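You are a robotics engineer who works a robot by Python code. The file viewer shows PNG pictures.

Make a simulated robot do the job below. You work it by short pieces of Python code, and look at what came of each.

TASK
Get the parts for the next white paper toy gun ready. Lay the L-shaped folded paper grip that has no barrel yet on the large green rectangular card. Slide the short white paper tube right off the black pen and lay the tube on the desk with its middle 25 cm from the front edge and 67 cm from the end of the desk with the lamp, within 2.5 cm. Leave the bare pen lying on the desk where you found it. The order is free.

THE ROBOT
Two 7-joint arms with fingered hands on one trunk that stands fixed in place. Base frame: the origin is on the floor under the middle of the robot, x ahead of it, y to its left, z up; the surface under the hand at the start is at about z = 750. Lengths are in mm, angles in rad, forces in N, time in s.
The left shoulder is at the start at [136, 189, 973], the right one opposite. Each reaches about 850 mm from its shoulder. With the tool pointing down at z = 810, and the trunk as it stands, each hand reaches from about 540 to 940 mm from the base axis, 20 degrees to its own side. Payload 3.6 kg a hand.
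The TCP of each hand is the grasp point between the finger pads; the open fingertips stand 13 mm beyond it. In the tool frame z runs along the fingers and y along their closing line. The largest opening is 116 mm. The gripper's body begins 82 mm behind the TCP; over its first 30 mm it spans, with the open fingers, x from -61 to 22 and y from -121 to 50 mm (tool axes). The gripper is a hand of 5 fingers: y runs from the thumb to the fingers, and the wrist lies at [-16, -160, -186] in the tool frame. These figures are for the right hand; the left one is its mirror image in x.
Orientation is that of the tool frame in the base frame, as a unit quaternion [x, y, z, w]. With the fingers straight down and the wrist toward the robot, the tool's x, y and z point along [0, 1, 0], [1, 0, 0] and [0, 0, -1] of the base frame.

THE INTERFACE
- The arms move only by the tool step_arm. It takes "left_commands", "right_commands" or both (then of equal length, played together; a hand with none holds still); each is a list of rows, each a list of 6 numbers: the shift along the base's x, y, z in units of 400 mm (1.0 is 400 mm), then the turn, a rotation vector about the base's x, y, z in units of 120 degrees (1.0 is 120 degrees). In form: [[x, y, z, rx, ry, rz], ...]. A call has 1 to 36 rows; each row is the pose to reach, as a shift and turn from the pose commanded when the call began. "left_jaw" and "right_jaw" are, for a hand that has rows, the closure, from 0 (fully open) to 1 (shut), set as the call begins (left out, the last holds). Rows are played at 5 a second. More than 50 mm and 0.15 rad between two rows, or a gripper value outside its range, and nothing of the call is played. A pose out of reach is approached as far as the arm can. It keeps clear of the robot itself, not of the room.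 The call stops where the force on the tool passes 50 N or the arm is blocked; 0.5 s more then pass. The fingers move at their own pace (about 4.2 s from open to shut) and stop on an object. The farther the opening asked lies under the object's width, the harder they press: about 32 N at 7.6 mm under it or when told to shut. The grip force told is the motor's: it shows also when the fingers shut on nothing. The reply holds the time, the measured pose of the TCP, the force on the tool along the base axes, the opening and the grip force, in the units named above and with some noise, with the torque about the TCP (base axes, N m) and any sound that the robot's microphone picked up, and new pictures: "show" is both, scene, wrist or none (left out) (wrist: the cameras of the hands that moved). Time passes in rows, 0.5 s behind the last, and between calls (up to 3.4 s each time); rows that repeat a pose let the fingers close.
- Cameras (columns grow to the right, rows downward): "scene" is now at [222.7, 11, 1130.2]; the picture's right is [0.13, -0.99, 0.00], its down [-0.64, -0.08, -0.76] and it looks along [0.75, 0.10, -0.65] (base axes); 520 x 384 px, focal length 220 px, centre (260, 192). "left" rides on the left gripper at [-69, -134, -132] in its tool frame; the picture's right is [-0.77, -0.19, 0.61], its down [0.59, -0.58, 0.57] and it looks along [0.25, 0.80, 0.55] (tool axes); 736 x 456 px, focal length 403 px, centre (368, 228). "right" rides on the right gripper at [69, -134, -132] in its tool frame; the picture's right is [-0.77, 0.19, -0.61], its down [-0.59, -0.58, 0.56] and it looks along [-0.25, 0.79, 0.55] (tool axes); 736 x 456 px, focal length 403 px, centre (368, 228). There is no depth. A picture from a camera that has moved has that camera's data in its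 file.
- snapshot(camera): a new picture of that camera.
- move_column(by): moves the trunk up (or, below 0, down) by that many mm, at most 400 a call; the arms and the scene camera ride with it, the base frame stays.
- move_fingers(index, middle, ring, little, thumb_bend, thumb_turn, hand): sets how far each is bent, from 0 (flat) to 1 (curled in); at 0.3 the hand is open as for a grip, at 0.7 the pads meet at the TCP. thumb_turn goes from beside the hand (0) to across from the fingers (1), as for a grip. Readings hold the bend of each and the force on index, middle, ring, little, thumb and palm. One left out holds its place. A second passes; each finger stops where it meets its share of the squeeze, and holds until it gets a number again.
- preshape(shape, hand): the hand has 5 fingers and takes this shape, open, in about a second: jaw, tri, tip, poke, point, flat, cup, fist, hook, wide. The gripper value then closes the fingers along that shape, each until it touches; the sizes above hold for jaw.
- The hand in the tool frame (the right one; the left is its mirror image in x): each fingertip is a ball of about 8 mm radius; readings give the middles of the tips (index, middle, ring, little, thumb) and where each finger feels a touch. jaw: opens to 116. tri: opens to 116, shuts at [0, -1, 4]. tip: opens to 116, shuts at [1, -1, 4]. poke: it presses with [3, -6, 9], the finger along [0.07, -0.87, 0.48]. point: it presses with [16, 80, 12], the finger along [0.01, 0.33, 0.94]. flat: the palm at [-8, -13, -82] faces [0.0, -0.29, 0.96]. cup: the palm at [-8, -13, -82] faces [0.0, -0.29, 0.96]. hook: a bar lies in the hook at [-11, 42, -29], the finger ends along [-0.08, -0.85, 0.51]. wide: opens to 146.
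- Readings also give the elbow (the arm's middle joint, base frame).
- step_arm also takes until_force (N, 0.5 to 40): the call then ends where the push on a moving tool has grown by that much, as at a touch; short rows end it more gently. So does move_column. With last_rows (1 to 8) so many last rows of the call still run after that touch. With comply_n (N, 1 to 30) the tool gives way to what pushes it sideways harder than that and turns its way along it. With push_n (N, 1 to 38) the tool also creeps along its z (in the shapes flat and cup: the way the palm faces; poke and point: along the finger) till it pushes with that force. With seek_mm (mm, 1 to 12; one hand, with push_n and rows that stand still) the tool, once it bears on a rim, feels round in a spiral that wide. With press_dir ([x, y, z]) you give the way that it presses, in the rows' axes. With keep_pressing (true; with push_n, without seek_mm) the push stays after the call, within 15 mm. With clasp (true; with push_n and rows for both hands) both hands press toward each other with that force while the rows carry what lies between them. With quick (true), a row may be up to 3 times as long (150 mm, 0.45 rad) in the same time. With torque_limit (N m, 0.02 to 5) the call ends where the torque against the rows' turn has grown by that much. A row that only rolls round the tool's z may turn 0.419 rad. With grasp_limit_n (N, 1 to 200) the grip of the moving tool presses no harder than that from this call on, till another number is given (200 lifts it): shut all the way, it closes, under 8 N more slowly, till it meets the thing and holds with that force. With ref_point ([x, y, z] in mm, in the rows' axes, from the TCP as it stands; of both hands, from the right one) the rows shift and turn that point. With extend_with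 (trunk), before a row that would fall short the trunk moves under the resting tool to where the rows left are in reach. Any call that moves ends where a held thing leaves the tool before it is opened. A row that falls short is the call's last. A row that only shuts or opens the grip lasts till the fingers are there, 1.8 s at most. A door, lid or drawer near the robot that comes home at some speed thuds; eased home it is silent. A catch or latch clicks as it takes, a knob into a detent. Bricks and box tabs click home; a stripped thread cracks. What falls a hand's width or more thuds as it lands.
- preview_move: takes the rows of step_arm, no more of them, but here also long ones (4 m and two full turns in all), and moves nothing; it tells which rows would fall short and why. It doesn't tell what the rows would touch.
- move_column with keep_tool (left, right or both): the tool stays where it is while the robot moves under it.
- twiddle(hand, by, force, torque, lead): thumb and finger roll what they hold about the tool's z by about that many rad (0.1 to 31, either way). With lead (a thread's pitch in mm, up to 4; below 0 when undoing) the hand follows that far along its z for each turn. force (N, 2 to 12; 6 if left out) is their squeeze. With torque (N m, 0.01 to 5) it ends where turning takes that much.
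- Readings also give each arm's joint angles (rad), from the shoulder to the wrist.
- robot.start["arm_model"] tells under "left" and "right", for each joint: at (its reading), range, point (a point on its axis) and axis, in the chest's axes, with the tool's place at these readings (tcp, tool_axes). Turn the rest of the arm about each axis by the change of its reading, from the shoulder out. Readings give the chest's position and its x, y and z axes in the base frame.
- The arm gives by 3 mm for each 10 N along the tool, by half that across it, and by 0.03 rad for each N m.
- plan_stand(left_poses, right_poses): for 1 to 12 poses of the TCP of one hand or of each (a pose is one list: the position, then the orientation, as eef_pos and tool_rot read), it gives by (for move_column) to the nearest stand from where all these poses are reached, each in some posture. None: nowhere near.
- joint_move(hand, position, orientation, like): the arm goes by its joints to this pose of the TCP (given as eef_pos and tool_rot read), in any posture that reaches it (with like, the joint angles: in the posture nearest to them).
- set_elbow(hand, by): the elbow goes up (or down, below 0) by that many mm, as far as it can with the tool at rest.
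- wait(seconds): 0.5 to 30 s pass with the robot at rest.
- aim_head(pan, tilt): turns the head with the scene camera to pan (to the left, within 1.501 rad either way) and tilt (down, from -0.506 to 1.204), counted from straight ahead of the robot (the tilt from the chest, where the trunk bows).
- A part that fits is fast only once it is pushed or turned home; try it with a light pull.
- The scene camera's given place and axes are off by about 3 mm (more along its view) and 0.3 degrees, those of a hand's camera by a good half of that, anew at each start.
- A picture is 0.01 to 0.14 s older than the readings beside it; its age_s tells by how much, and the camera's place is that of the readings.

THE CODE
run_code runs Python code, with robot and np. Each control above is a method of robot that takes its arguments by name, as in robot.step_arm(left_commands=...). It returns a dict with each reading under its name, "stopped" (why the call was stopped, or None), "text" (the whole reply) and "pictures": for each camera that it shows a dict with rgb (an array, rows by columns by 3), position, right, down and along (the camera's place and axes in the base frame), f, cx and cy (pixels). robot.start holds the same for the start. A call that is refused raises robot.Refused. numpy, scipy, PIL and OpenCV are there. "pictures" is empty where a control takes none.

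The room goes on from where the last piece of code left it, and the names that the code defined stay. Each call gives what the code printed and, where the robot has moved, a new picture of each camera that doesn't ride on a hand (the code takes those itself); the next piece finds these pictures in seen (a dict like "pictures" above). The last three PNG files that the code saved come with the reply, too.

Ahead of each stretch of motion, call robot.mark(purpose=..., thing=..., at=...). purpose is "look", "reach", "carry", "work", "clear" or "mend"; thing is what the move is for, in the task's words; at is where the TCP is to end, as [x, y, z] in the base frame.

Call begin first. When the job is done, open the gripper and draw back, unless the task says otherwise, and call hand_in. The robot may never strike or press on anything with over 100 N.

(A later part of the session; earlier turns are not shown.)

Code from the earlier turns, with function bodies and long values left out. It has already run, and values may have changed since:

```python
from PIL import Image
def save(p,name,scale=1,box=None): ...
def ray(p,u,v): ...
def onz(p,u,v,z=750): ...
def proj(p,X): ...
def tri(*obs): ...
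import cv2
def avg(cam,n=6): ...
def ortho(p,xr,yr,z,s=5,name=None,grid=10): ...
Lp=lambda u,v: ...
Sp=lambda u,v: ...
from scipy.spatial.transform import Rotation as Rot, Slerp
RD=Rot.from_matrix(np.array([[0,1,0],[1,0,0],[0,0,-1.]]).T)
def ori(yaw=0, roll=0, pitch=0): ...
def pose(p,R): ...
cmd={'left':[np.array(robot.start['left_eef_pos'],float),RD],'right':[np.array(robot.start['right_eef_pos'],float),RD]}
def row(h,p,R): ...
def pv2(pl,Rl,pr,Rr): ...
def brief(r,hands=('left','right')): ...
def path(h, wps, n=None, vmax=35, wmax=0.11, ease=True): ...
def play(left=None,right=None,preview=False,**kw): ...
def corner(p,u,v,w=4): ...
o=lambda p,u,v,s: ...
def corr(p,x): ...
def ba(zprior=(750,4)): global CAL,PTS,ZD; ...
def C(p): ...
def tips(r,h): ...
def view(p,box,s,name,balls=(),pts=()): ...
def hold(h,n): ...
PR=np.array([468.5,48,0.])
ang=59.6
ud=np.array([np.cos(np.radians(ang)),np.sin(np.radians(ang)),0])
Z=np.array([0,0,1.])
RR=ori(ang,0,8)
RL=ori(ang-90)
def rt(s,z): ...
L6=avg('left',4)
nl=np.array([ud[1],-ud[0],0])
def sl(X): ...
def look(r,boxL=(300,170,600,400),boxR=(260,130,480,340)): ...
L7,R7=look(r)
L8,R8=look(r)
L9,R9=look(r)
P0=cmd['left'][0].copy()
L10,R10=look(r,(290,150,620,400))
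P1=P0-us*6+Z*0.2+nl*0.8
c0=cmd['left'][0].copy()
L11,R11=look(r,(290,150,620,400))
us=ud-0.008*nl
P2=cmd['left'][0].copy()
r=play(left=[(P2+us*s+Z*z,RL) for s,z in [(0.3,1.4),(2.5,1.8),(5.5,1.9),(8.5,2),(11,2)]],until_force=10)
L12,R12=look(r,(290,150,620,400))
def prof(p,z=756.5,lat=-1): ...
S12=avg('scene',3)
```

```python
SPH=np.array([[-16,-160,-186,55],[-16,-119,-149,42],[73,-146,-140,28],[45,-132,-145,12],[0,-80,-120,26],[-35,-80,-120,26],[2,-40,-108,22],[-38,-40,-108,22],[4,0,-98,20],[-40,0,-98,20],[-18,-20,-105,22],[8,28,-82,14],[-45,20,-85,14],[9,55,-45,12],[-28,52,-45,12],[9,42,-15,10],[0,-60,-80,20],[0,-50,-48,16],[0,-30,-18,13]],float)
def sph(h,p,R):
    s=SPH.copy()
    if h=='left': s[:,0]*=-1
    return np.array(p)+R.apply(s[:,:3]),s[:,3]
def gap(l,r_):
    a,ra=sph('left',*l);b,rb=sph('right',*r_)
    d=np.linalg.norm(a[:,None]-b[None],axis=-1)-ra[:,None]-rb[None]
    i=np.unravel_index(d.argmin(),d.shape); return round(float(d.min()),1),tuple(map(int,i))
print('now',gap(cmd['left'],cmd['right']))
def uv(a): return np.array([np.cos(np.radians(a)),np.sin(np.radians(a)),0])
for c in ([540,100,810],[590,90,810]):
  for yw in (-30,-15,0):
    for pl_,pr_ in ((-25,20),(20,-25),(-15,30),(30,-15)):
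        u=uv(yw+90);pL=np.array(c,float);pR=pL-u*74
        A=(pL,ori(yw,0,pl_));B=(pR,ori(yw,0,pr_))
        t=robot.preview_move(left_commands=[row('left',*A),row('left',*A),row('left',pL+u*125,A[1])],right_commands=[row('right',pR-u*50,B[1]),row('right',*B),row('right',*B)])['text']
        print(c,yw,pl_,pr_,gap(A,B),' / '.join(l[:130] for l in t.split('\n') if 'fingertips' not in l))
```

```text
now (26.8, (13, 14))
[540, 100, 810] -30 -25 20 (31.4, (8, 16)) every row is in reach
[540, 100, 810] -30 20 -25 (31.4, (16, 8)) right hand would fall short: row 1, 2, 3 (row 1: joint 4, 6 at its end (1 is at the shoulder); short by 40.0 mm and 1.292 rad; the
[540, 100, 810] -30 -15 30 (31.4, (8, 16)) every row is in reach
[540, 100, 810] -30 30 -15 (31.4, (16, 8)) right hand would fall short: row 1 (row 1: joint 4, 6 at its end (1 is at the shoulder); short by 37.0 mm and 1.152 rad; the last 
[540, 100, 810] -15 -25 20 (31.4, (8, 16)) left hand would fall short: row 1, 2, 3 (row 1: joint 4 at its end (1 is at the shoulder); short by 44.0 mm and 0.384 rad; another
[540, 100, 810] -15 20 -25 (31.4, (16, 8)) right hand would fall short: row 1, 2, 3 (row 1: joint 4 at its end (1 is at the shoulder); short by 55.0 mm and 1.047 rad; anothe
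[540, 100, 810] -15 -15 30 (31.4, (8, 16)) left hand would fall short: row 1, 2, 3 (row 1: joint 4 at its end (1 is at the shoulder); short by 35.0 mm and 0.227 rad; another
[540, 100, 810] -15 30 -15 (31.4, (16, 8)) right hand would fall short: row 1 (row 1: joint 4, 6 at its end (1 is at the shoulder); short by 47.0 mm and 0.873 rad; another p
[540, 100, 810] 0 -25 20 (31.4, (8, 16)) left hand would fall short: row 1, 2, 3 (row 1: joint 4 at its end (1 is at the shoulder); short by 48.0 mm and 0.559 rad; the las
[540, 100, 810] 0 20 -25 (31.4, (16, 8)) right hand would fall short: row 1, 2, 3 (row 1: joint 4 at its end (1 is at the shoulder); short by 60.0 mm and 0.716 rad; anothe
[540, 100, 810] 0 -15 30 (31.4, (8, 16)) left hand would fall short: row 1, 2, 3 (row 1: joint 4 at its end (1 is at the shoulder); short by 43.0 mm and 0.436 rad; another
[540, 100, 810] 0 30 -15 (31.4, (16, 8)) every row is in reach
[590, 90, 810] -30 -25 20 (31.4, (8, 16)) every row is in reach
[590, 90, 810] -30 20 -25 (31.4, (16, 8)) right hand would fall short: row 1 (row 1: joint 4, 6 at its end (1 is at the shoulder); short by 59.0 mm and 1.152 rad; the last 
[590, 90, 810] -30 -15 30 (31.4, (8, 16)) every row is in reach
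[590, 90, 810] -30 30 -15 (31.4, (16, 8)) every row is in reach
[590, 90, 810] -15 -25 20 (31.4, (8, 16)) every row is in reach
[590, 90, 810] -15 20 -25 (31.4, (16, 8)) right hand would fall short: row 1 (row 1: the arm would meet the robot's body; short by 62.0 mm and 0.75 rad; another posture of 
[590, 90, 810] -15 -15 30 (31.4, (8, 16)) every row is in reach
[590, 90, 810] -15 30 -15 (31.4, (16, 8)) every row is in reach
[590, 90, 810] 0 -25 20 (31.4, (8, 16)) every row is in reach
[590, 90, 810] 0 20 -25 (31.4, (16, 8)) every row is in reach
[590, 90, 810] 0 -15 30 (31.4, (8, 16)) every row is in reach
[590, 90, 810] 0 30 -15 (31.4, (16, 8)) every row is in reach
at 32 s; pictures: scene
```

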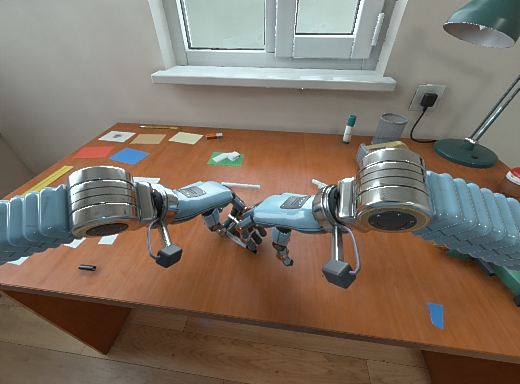

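```python
c0=cmd['left'][0].copy(); P3=c0.copy(); P3[2]=P1[2]; P3+=nl*0.3
robot.mark(purpose='mend',thing='short white paper tube',at=P3.round(0).tolist())
r=play(left=hold('left',2)+[(P3,RL)]*2,left_jaw=0.83)
brief(r,['left'])
r=play(left=hold('left',1),left_jaw=1.0,grasp_limit_n=7)
brief(r,['left'])
L13,R13=look(r,(290,150,620,400))
robot.mark(purpose='clear',thing='black pen',at=(np.array(r['right_eef_pos'])-ud*25+Z*25).round(0).tolist())
cmd['right']=[np.array(r['right_eef_pos'],float)-Z*2,RR]; c=cmd['right'][0].copy()
r=play(right=[(c+Z*4,RR),(c+Z*12-ud*4,RR),(c+Z*22-ud*16,RR),(c+Z*27-ud*25,RR)])
brief(r); print(cmd['right'][0])
L14=avg('left',2);L14['cam']='left';L14=C(L14);R14=avg('right',2);R14['cam']='right';R14=C(R14)
view(R14,(280,110,480,290),5,'b.png',tips(r,'left')[[0,1,4]])
Image.fromarray(np.vstack([prof(p) for p in (L11,L12,L13,L14)])).save('c.png')
```

```text
t 34.3 stopped: None
  left eef_pos [515.7, 124.8, 763.1]
  left tool_rot [0.869, 0.495, -0.001, 0.003]
  left wrist_force [-1.1, -0.5, 2.6]
  left ft_torque [0.05, 0.06, -0.01]
  left opening 16.6
  left finger_force 0.2
  left bend [0.63, 0.64, 0.95, 0.96, 0.65, 1.0]
  left finger forces [0.0, 0.0, 0.1, 0.0, 2.7, 0.1]
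  left fingertips [[-9.4, 17.3, 4.2], [9.7, 17.2, 3.4], [26.3, -26.4, -51.6], [36.5, -29.0, -59.5], [0.8, -19.0, 2.4]]
  left joint angles [0.747, 1.33, -0.377, 2.449, 0.922, -1.08, 0.73]
  left_touch [None, None, None, None, [-3.8, -23.1, 12.9]]
  right_touch [[9.1, 37.4, 13.6], None, None, None, None]
t 35.4 stopped: None
  left eef_pos [516.5, 124.8, 764.7]
  left tool_rot [0.869, 0.495, -0.001, 0.003]
  left wrist_force [-0.7, 0.6, 4.9]
  left ft_torque [0.04, 0.16, -0.03]
  left opening 10.6
  left finger_force 7.1
  left bend [0.7, 0.7, 0.96, 0.97, 0.62, 1.0]
  left finger forces [0.3, 0.0, 0.1, 0.0, 5.1, 0.1]
  left fingertips [[-8.9, 6.9, 4.1], [9.3, 6.9, 4.4], [25.9, -25.8, -53.0], [37.4, -28.2, -61.3], [0.0, -16.8, 5.5]]
  left joint angles [0.75, 1.33, -0.377, 2.449, 0.925, -1.082, 0.73]
  left_touch [[-8.7, 0.1, 6.3], None, None, None, [-2.5, -22.7, 14.1]]
  right_touch [[9.2, 37.1, 13.1], None, None, None, None]
t 36.7 stopped: None
  left eef_pos [516.9, 124.9, 763.6]
  left tool_rot [0.868, 0.496, 0.002, -0.001]
  left wrist_force [-1.5, -0.4, 4.5]
  left ft_torque [0.0, 0.1, -0.04]
  left opening 4.6
  left finger_force 7.0
  left bend [0.71, 0.71, 1.0, 1.0, 0.65, 1.0]
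  left finger forces [2.8, 2.9, 0.0, 0.1, 7.0, 0.0]
  left fingertips [[-8.6, 3.3, 3.6], [9.7, 4.4, 4.0], [26.3, -25.4, -64.3], [38.0, -27.1, -72.9], [0.1, -15.3, 2.7]]
  left joint angles [0.756, 1.33, -0.382, 2.45, 0.922, -1.091, 0.73]
  right eef_pos [451.1, 1.4, 798.7]
  right tool_rot [0.262, 0.963, -0.067, -0.018]
  right wrist_force [0.0, -0.4, 0.3]
  right ft_torque [0.0, 0.01, 0.0]
  right opening 59.3
  right finger_force 0.0
  right bend [0.5, 0.5, 0.5, 0.5, 0.49, 1.0]
  right finger forces [0.0, 0.1, 0.0, 0.0, 0.0, 0.1]
  right fingertips [[8.9, 36.7, 4.8], [-10.0, 37.0, 3.8], [-27.3, 36.9, 0.2], [-43.7, 39.6, -16.6], [0.0, -38.0, 5.8]]
  right joint angles [1.297, 1.061, -0.686, 2.409, 1.267, -1.279, 0.52]
  left_touch [[-8.1, -0.5, 5.4], [9.2, -2.0, 5.9], None, None, [-1.0, -12.0, 8.6]]
[451.    3.2 801.4]
at 37 s; pictures: scene, a.png, b.png, c.png
```

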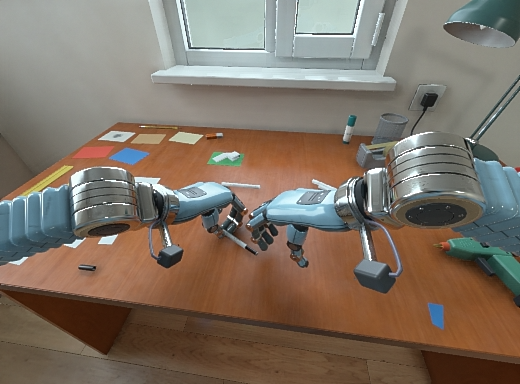

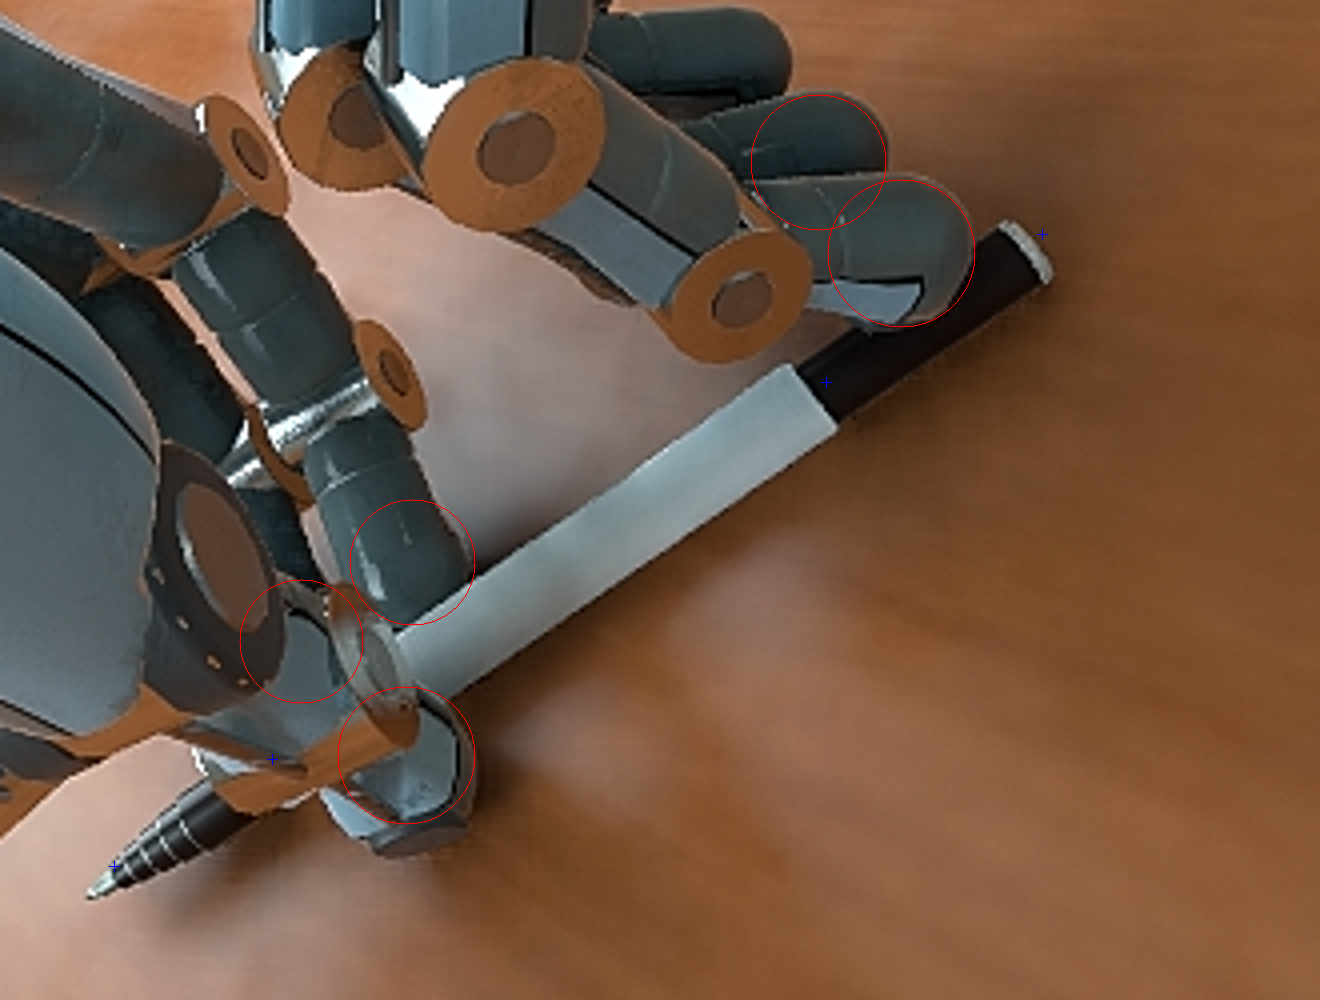

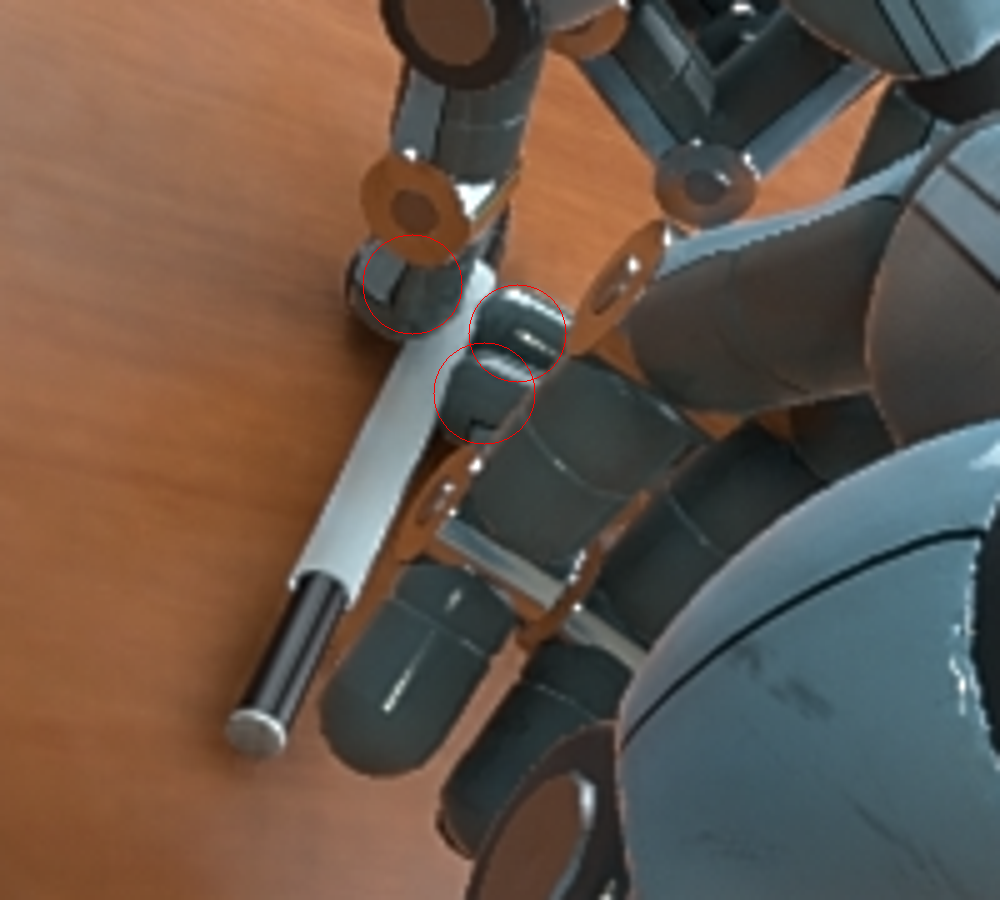

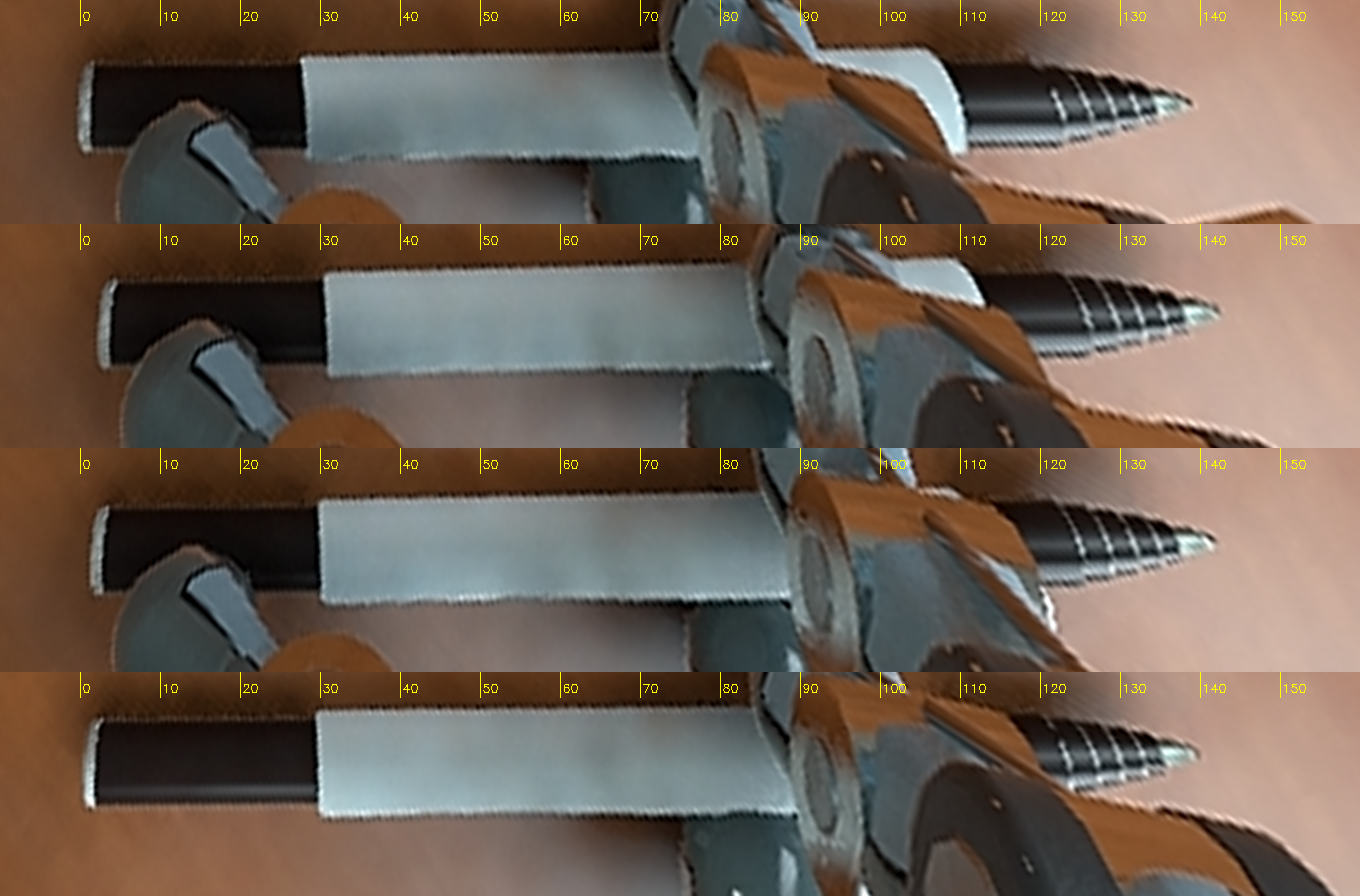

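```python
c0=cmd['left'][0].copy()
robot.mark(purpose='carry',thing='black pen with the paper tube',at=[590,90,810])
r=play(left=[(c0+Z*z+np.array([x,0,0]),RL) for z,x in [(1,0),(2.5,0),(5,0),(10,0),(18,2),(25,6)]])
brief(r,['left'])
def cams(n=2):
    out=[]
    for c in ('left','right','scene'):
        p=avg(c,n);p['cam']=c;out.append(C(p))
    return out
L15,R15,S15=cams()
view(L15,(290,150,620,400),4,'a.png',tips(r,'left')[[0,1,4]]);view(R15,(280,80,480,280),5,'b.png',tips(r,'left')[[0,1,4]]);view(S15,(195,185,305,275),10,'c.png')
```

```text
t 38.6 stopped: stopped in row 6 (left hand): the held thing left the tool; the commanded pose is now the measured one
  left eef_pos [521.9, 127.9, 786.9]
  left tool_rot [0.868, 0.496, 0.002, -0.001]
  left wrist_force [-0.1, -0.5, -0.1]
  left ft_torque [-0.02, 0.0, 0.01]
  left opening 6.6
  left finger_force 0.0
  left bend [0.71, 0.71, 0.98, 0.99, 0.64, 1.0]
  left finger forces [0.1, 0.0, 0.0, 0.0, 0.1, 0.0]
  left fingertips [[-8.6, 3.3, 3.6], [9.7, 4.4, 4.0], [25.6, -26.9, -57.6], [36.4, -28.5, -65.9], [0.6, -13.1, 2.9]]
  left joint angles [0.82, 1.351, -0.354, 2.435, 1.012, -1.119, 0.717]
at 40 s; pictures: scene, a.png, b.png, c.png
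```

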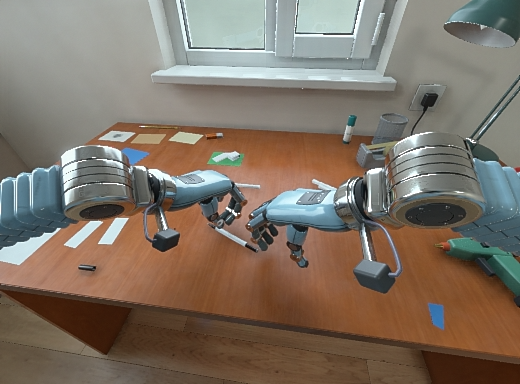

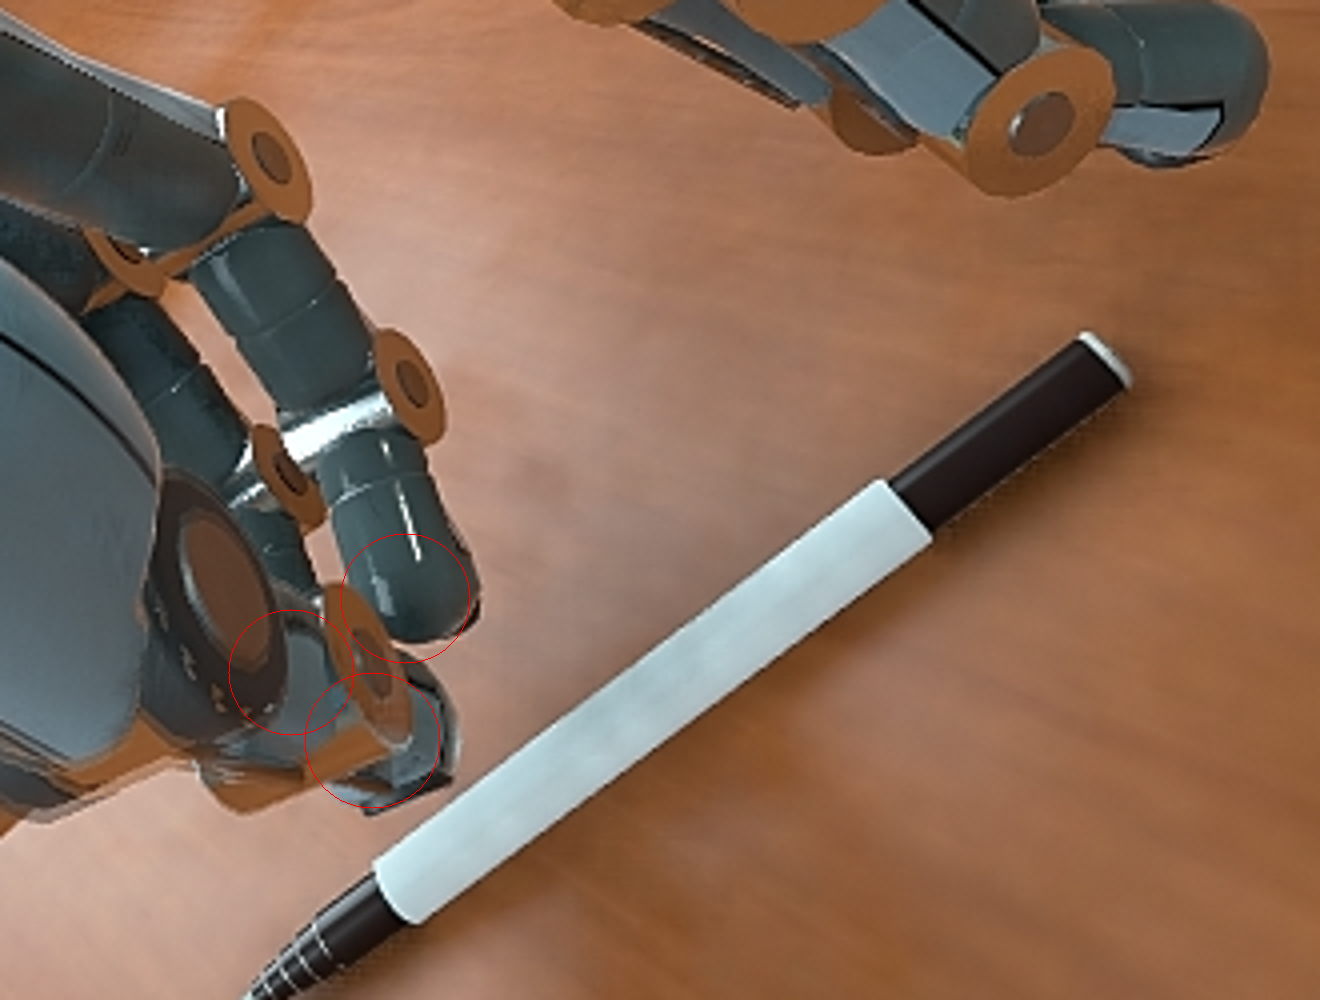

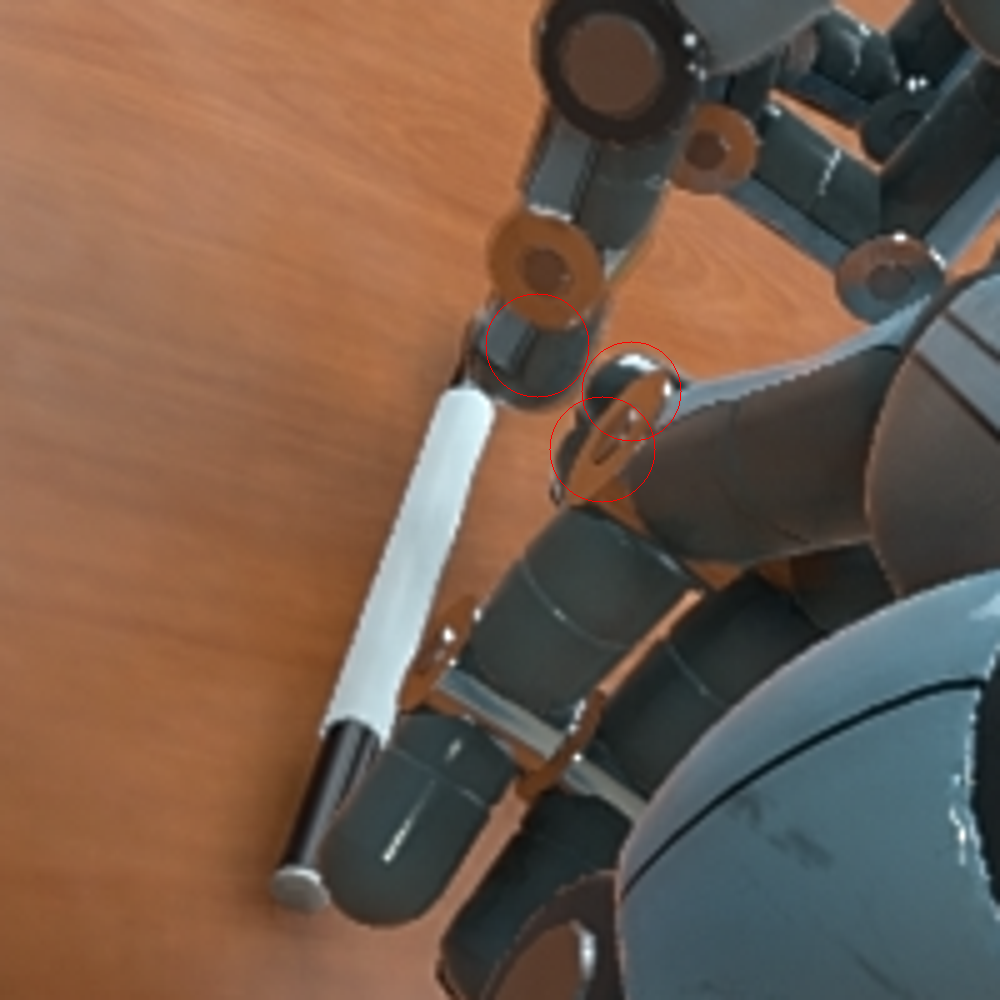

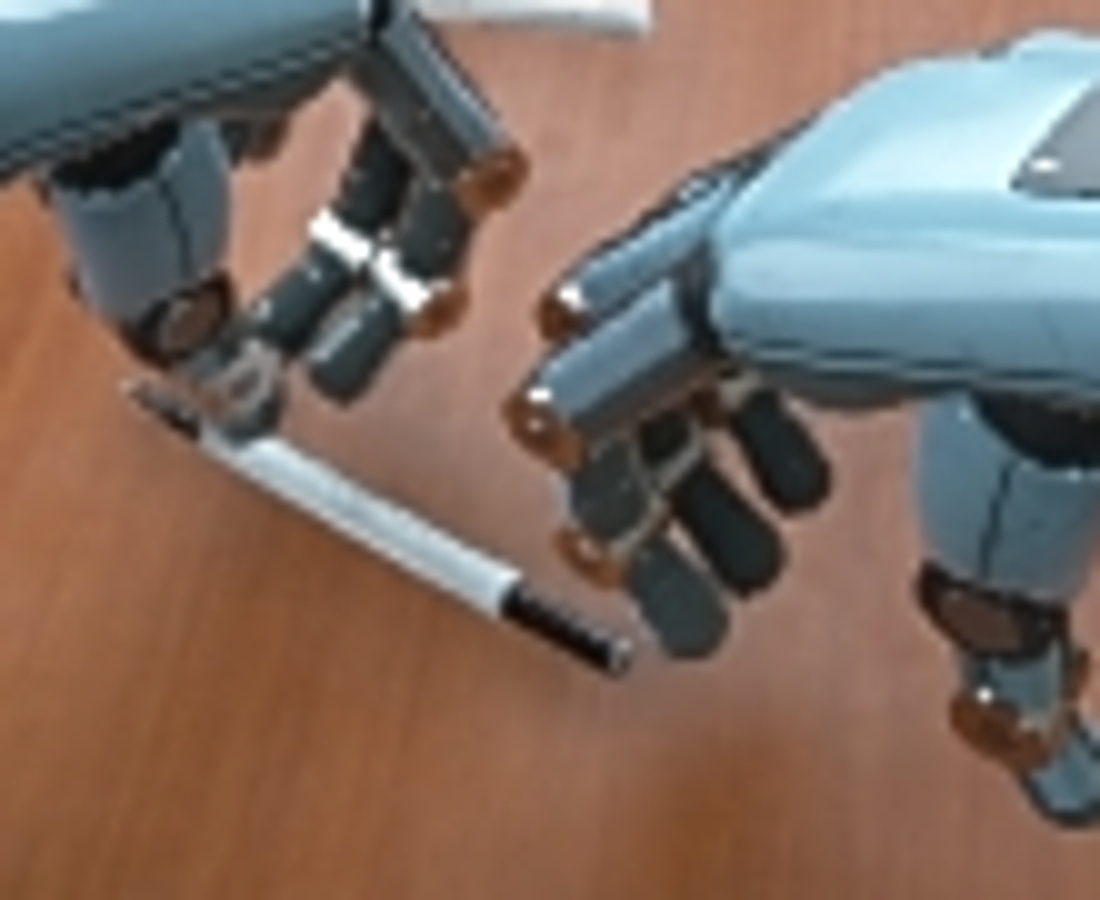

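```python
Lq=lambda u,v:(L15,290+u/4,150+v/4); Rq=lambda u,v:(R15,280+u/5,80+v/5); Sq=lambda u,v:(S15,195+u/10,185+v/10)
for n,ob in dict(rear=[Lq(1106,358),Rq(301,888),Sq(620,657)],tr=[Lq(907,509),Rq(358,738),Sq(508,597)],tf=[Lq(396,893),Rq(466,408),Sq(203,428)],thIP=[Lq(370,660),Rq(545,268)]).items():
    X,e=tri(*ob); print(n,sl(X),e, Rot.from_quat(r['left_tool_rot']).inv().apply(X-r['left_eef_pos']))
Image.fromarray(np.vstack([prof(p,755.4) for p in (C(L6),L15,R15,S15)])).save('a.png')
view(L15,(330,350,420,420),12,'b.png')
for yl in (-70,-90):
  for ro in (0,-6,-11):
    for pt in (0,10):
        A=(PR+ud*126+Z*769-ori(yl).apply([-9,18,0]),ori(yl)); B=(PR+ud*15+Z*770,ori(-30,0,0)*RD.inv()*Rot.from_euler('x',ro,degrees=True)*ori(0,0,pt))
        t=robot.preview_move(left_commands=[row('left',*A)]*2,right_commands=[row('right',B[0]-ud*20+Z*30,B[1]),row('right',*B)])['text']
        print(yl,ro,pt,gap(A,B),' / '.join(l[:130] for l in t.split('\n') if 'fingertips' not in l))
```

```text
rear [  5.7   2.6 756.4] [array([-1.4,  0.7]), array([-0.1, -1.2]), array([0.6, 0.3])] [-90.4  -2.8  30.1]
tr [ 33.9   0.8 755.8] [array([-1.2,  0.3]), array([-1.1, -0.6]), array([ 0.4, -0.1])] [-62.2  -4.8  30.9]
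tf [116.3  -5.2 753.7] [array([-1.6,  2.5]), array([ 0., -1.]), array([1. , 0.2])] [ 20.2 -10.9  33.3]
thIP [ 83.6 -16.7 803.6] [array([1.9, 1.4]), array([ 1.3, -0.3])] [-12.3 -22.3 -16.8]
-70 0 0 (40.5, (2, 2)) right hand would fall short: row 1 (row 1: joint 4, 6 at its end (1 is at the shoulder); short by 29.0 mm and 1.1 rad; the last po
-70 0 10 (52.0, (2, 2)) every row is in reach
-70 -6 0 (26.9, (2, 2)) every row is in reach
-70 -6 10 (35.9, (2, 2)) every row is in reach
-70 -11 0 (17.5, (2, 2)) every row is in reach
-70 -11 10 (23.9, (2, 2)) every row is in reach
-90 0 0 (54.6, (13, 13)) right hand would fall short: row 1 (row 1: joint 4, 6 at its end (1 is at the shoulder); short by 29.0 mm and 1.1 rad; the last po
-90 0 10 (55.0, (13, 11)) every row is in reach
-90 -6 0 (46.9, (13, 11)) every row is in reach
-90 -6 10 (47.6, (13, 11)) every row is in reach
-90 -11 0 (40.1, (13, 11)) every row is in reach
-90 -11 10 (41.5, (13, 11)) every row is in reach
at 40 s; pictures: scene, a.png, b.png
```

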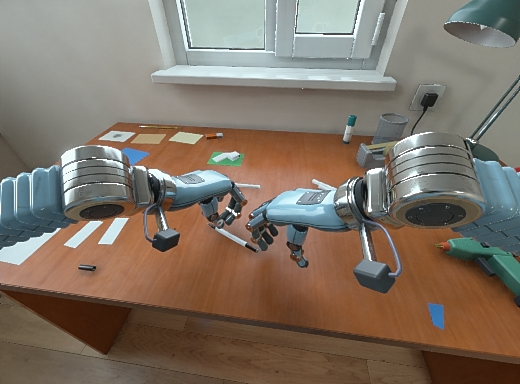

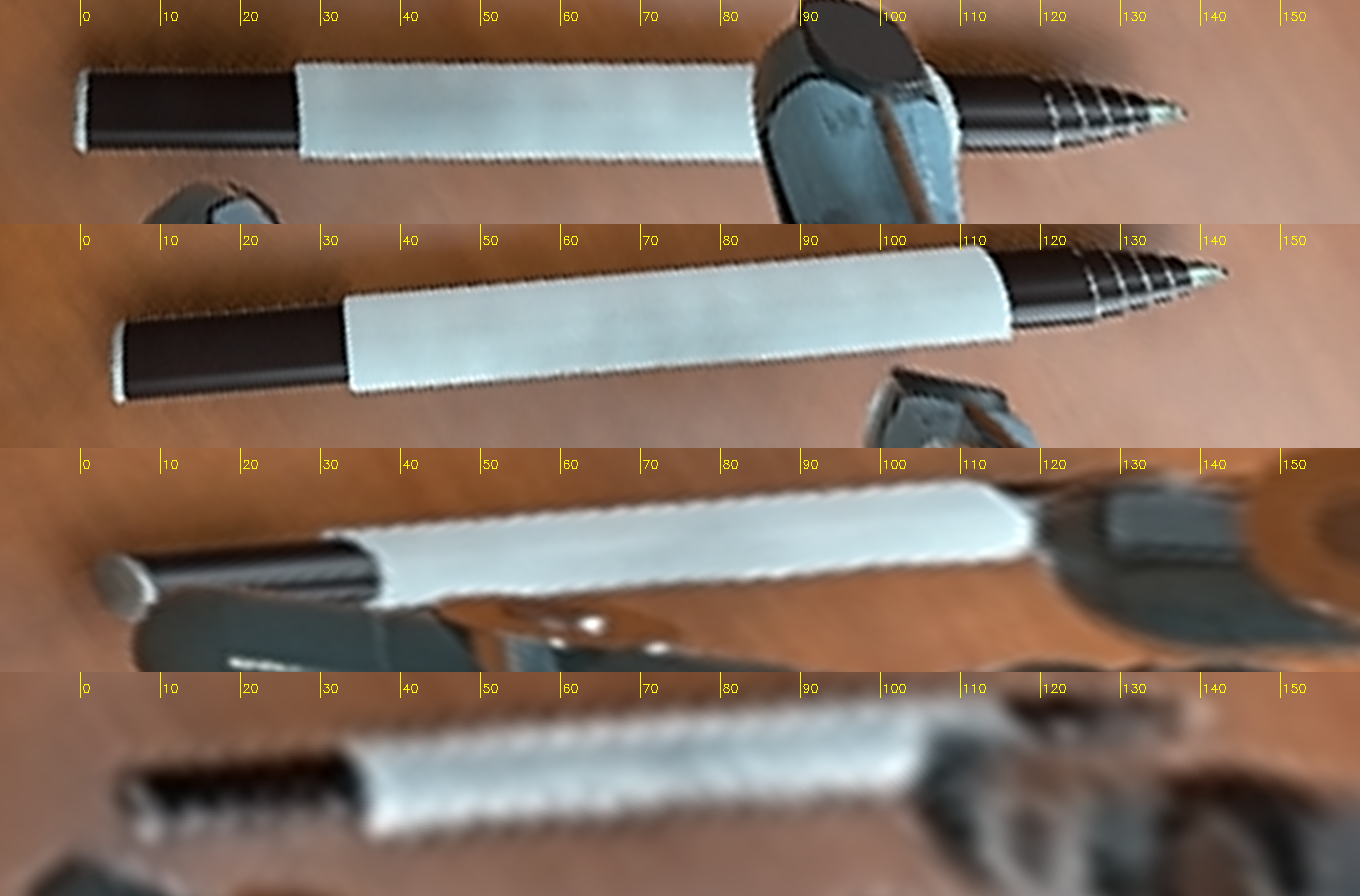

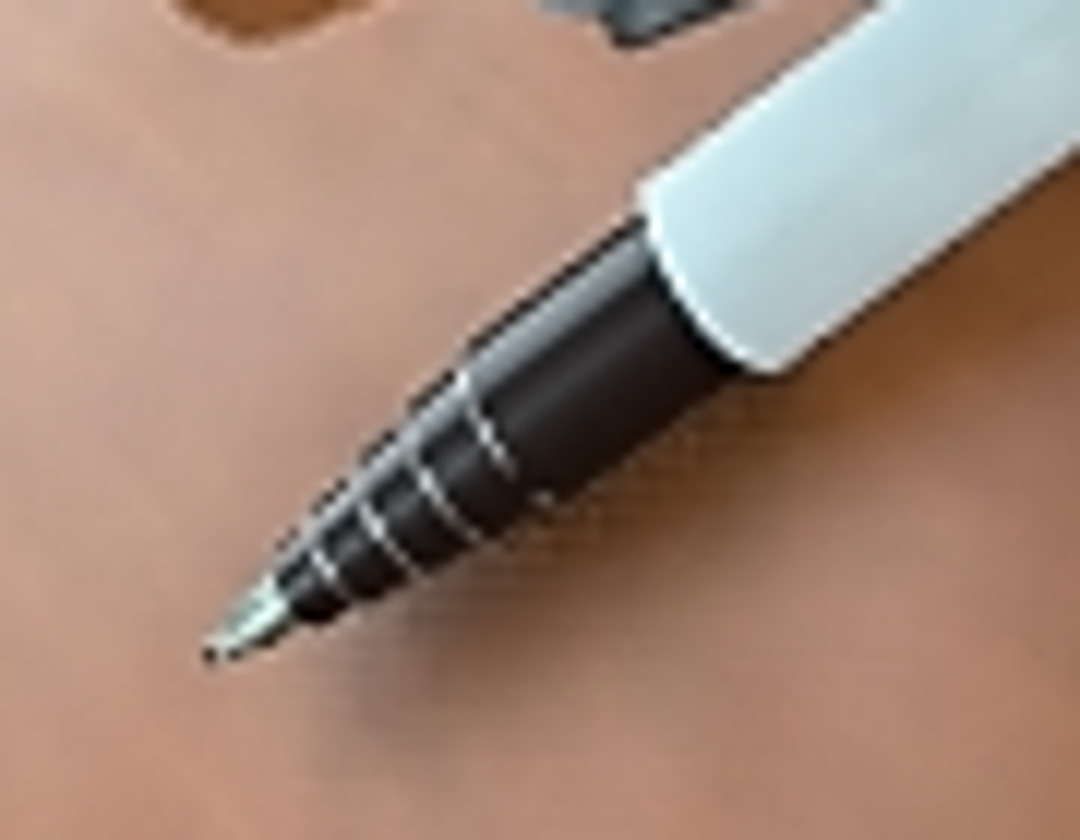

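```python
PR0,ud0,nl0,ang0=PR.copy(),ud.copy(),nl.copy(),ang
PR=PR0+5*ud0+2.3*nl0; ang=ang0+4.5; ud=uv(ang); nl=np.array([ud[1],-ud[0],0])
def ori2(yaw,tilt,pitch): return Rot.from_euler('z',yaw,degrees=True)*Rot.from_euler('x',tilt,degrees=True)*Rot.from_euler('y',pitch,degrees=True)*RD
RLp=ori(-80,0,4); RRg=ori2(ang-90,-6,8)
A=(PR+ud*124.5+Z*773-RLp.apply([-9,30.5,4.5]),RLp); B=(PR+ud*8+nl*2+Z*797,RRg)
robot.mark(purpose='mend',thing='black pen',at=B[0].round(0).tolist())
pl=path('left',[(A[0]+Z*14-ud*5,ori(-72,0,4)),A],n=15); pr=path('right',[((cmd['right'][0]+B[0])/2+[12,-5,8],ori(15,0,12)),B],n=15)
print([gap(a,b)[0] for a,b in zip(pl,pr)])
t=play(left=pl+[A],right=pr+[(PR+ud*15+Z*770,RRg)],preview=True)
if t['text'].startswith('every') and min(gap(a,b)[0] for a,b in zip(pl,pr))>20:
    robot.preshape(shape='tri',hand='right')
    r=play(left=pl,right=pr,left_jaw=0.6,right_jaw=0.7)
    brief(r)
    L16,R16,S16=cams(3)
    b=list(tips(r,'left')[[0,1,4]])+list(tips(r,'right')[[0,1,4]]); pp=[PR+ud*s+Z*755.4 for s in (0,28,110,124.5,138)]
    for h in ('left','right'): print(h,[sl(X) for X in tips(r,h)])
    view(L16,(280,100,600,400),3.5,'a.png',b,pp);view(R16,(80,150,460,456),3.5,'b.png',b,pp);view(S16,(180,185,300,275),10,'c.png',b,pp)
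```

```text
[54.9, 53.7, 51.8, 46.2, 40.6, 37.6, 38.4, 42.4, 47.1, 52.6, 58.4, 63.4, 65.9, 68.2, 68.3]
every row is in reach
left fingertips at the last pose, as now bent (base frame): [[522.0, 190.0, 776.0], [541.0, 194.0, 778.0], [553.0, 220.0, 837.0], [563.0, 224.0, 846.0], [529.0, 207.0, 778.0]]
right fingertips at the last pose, as now bent (base frame): [[514.0, 55.0, 757.0], [506.0, 38.0, 760.0], [500.0, 23.0, 766.0], [498.0, 7.0, 783.0], [444.0, 80.0, 768.0]]
t 44.5 stopped: None
  left eef_pos [532.9, 193.4, 780.8]
  left tool_rot [0.996, 0.087, -0.002, -0.035]
  left wrist_force [-0.2, 0.1, -0.4]
  left ft_torque [-0.02, 0.0, -0.03]
  left opening 47.2
  left finger_force 0.1
  left bend [0.54, 0.54, 0.95, 0.96, 0.53, 1.0]
  left finger forces [0.0, 0.1, 0.1, 0.1, 0.0, 0.1]
  left fingertips [[-10.6, 29.7, 4.7], [8.0, 30.5, 5.7], [26.0, -26.1, -51.4], [37.2, -28.8, -60.0], [0.3, -31.7, 5.0]]
  left joint angles [0.859, 1.314, -0.298, 1.805, 1.979, -1.292, -0.843]
  right eef_pos [476.5, 56.9, 795.3]
  right tool_rot [0.846, 0.526, -0.082, -0.031]
  right wrist_force [-0.1, -0.1, 0.5]
  right ft_torque [0.0, 0.0, 0.03]
  right opening 35.7
  right finger_force 0.1
  right bend [0.58, 0.58, 0.95, 0.96, 0.57, 1.0]
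  right finger forces [0.0, 0.1, 0.0, 0.1, 0.0, 0.1]
  right fingertips [[9.2, 25.3, 4.9], [-10.6, 25.3, 5.4], [-24.8, -26.0, -51.2], [-37.2, -29.6, -60.7], [0.2, -26.5, 3.4]]
  right joint angles [2.08, 0.445, -1.412, 1.997, 1.316, -1.979, 2.34]
left [array([124.2,   0.3, 774. ]), array([134.5,  15.8, 773. ]), array([187.5,  -0.4, 834. ]), array([195.7,   7.4, 842.7]), array([180.2, -26.8, 778. ])]
right [array([ 15.,  25., 786.]), array([ -4.8,  24.9, 787.6]), array([-12.2, -18. , 852. ]), array([-23.5, -20.2, 863.1]), array([  6.9, -26.1, 795.6])]
at 44 s; pictures: scene, a.png, b.png, c.png
```

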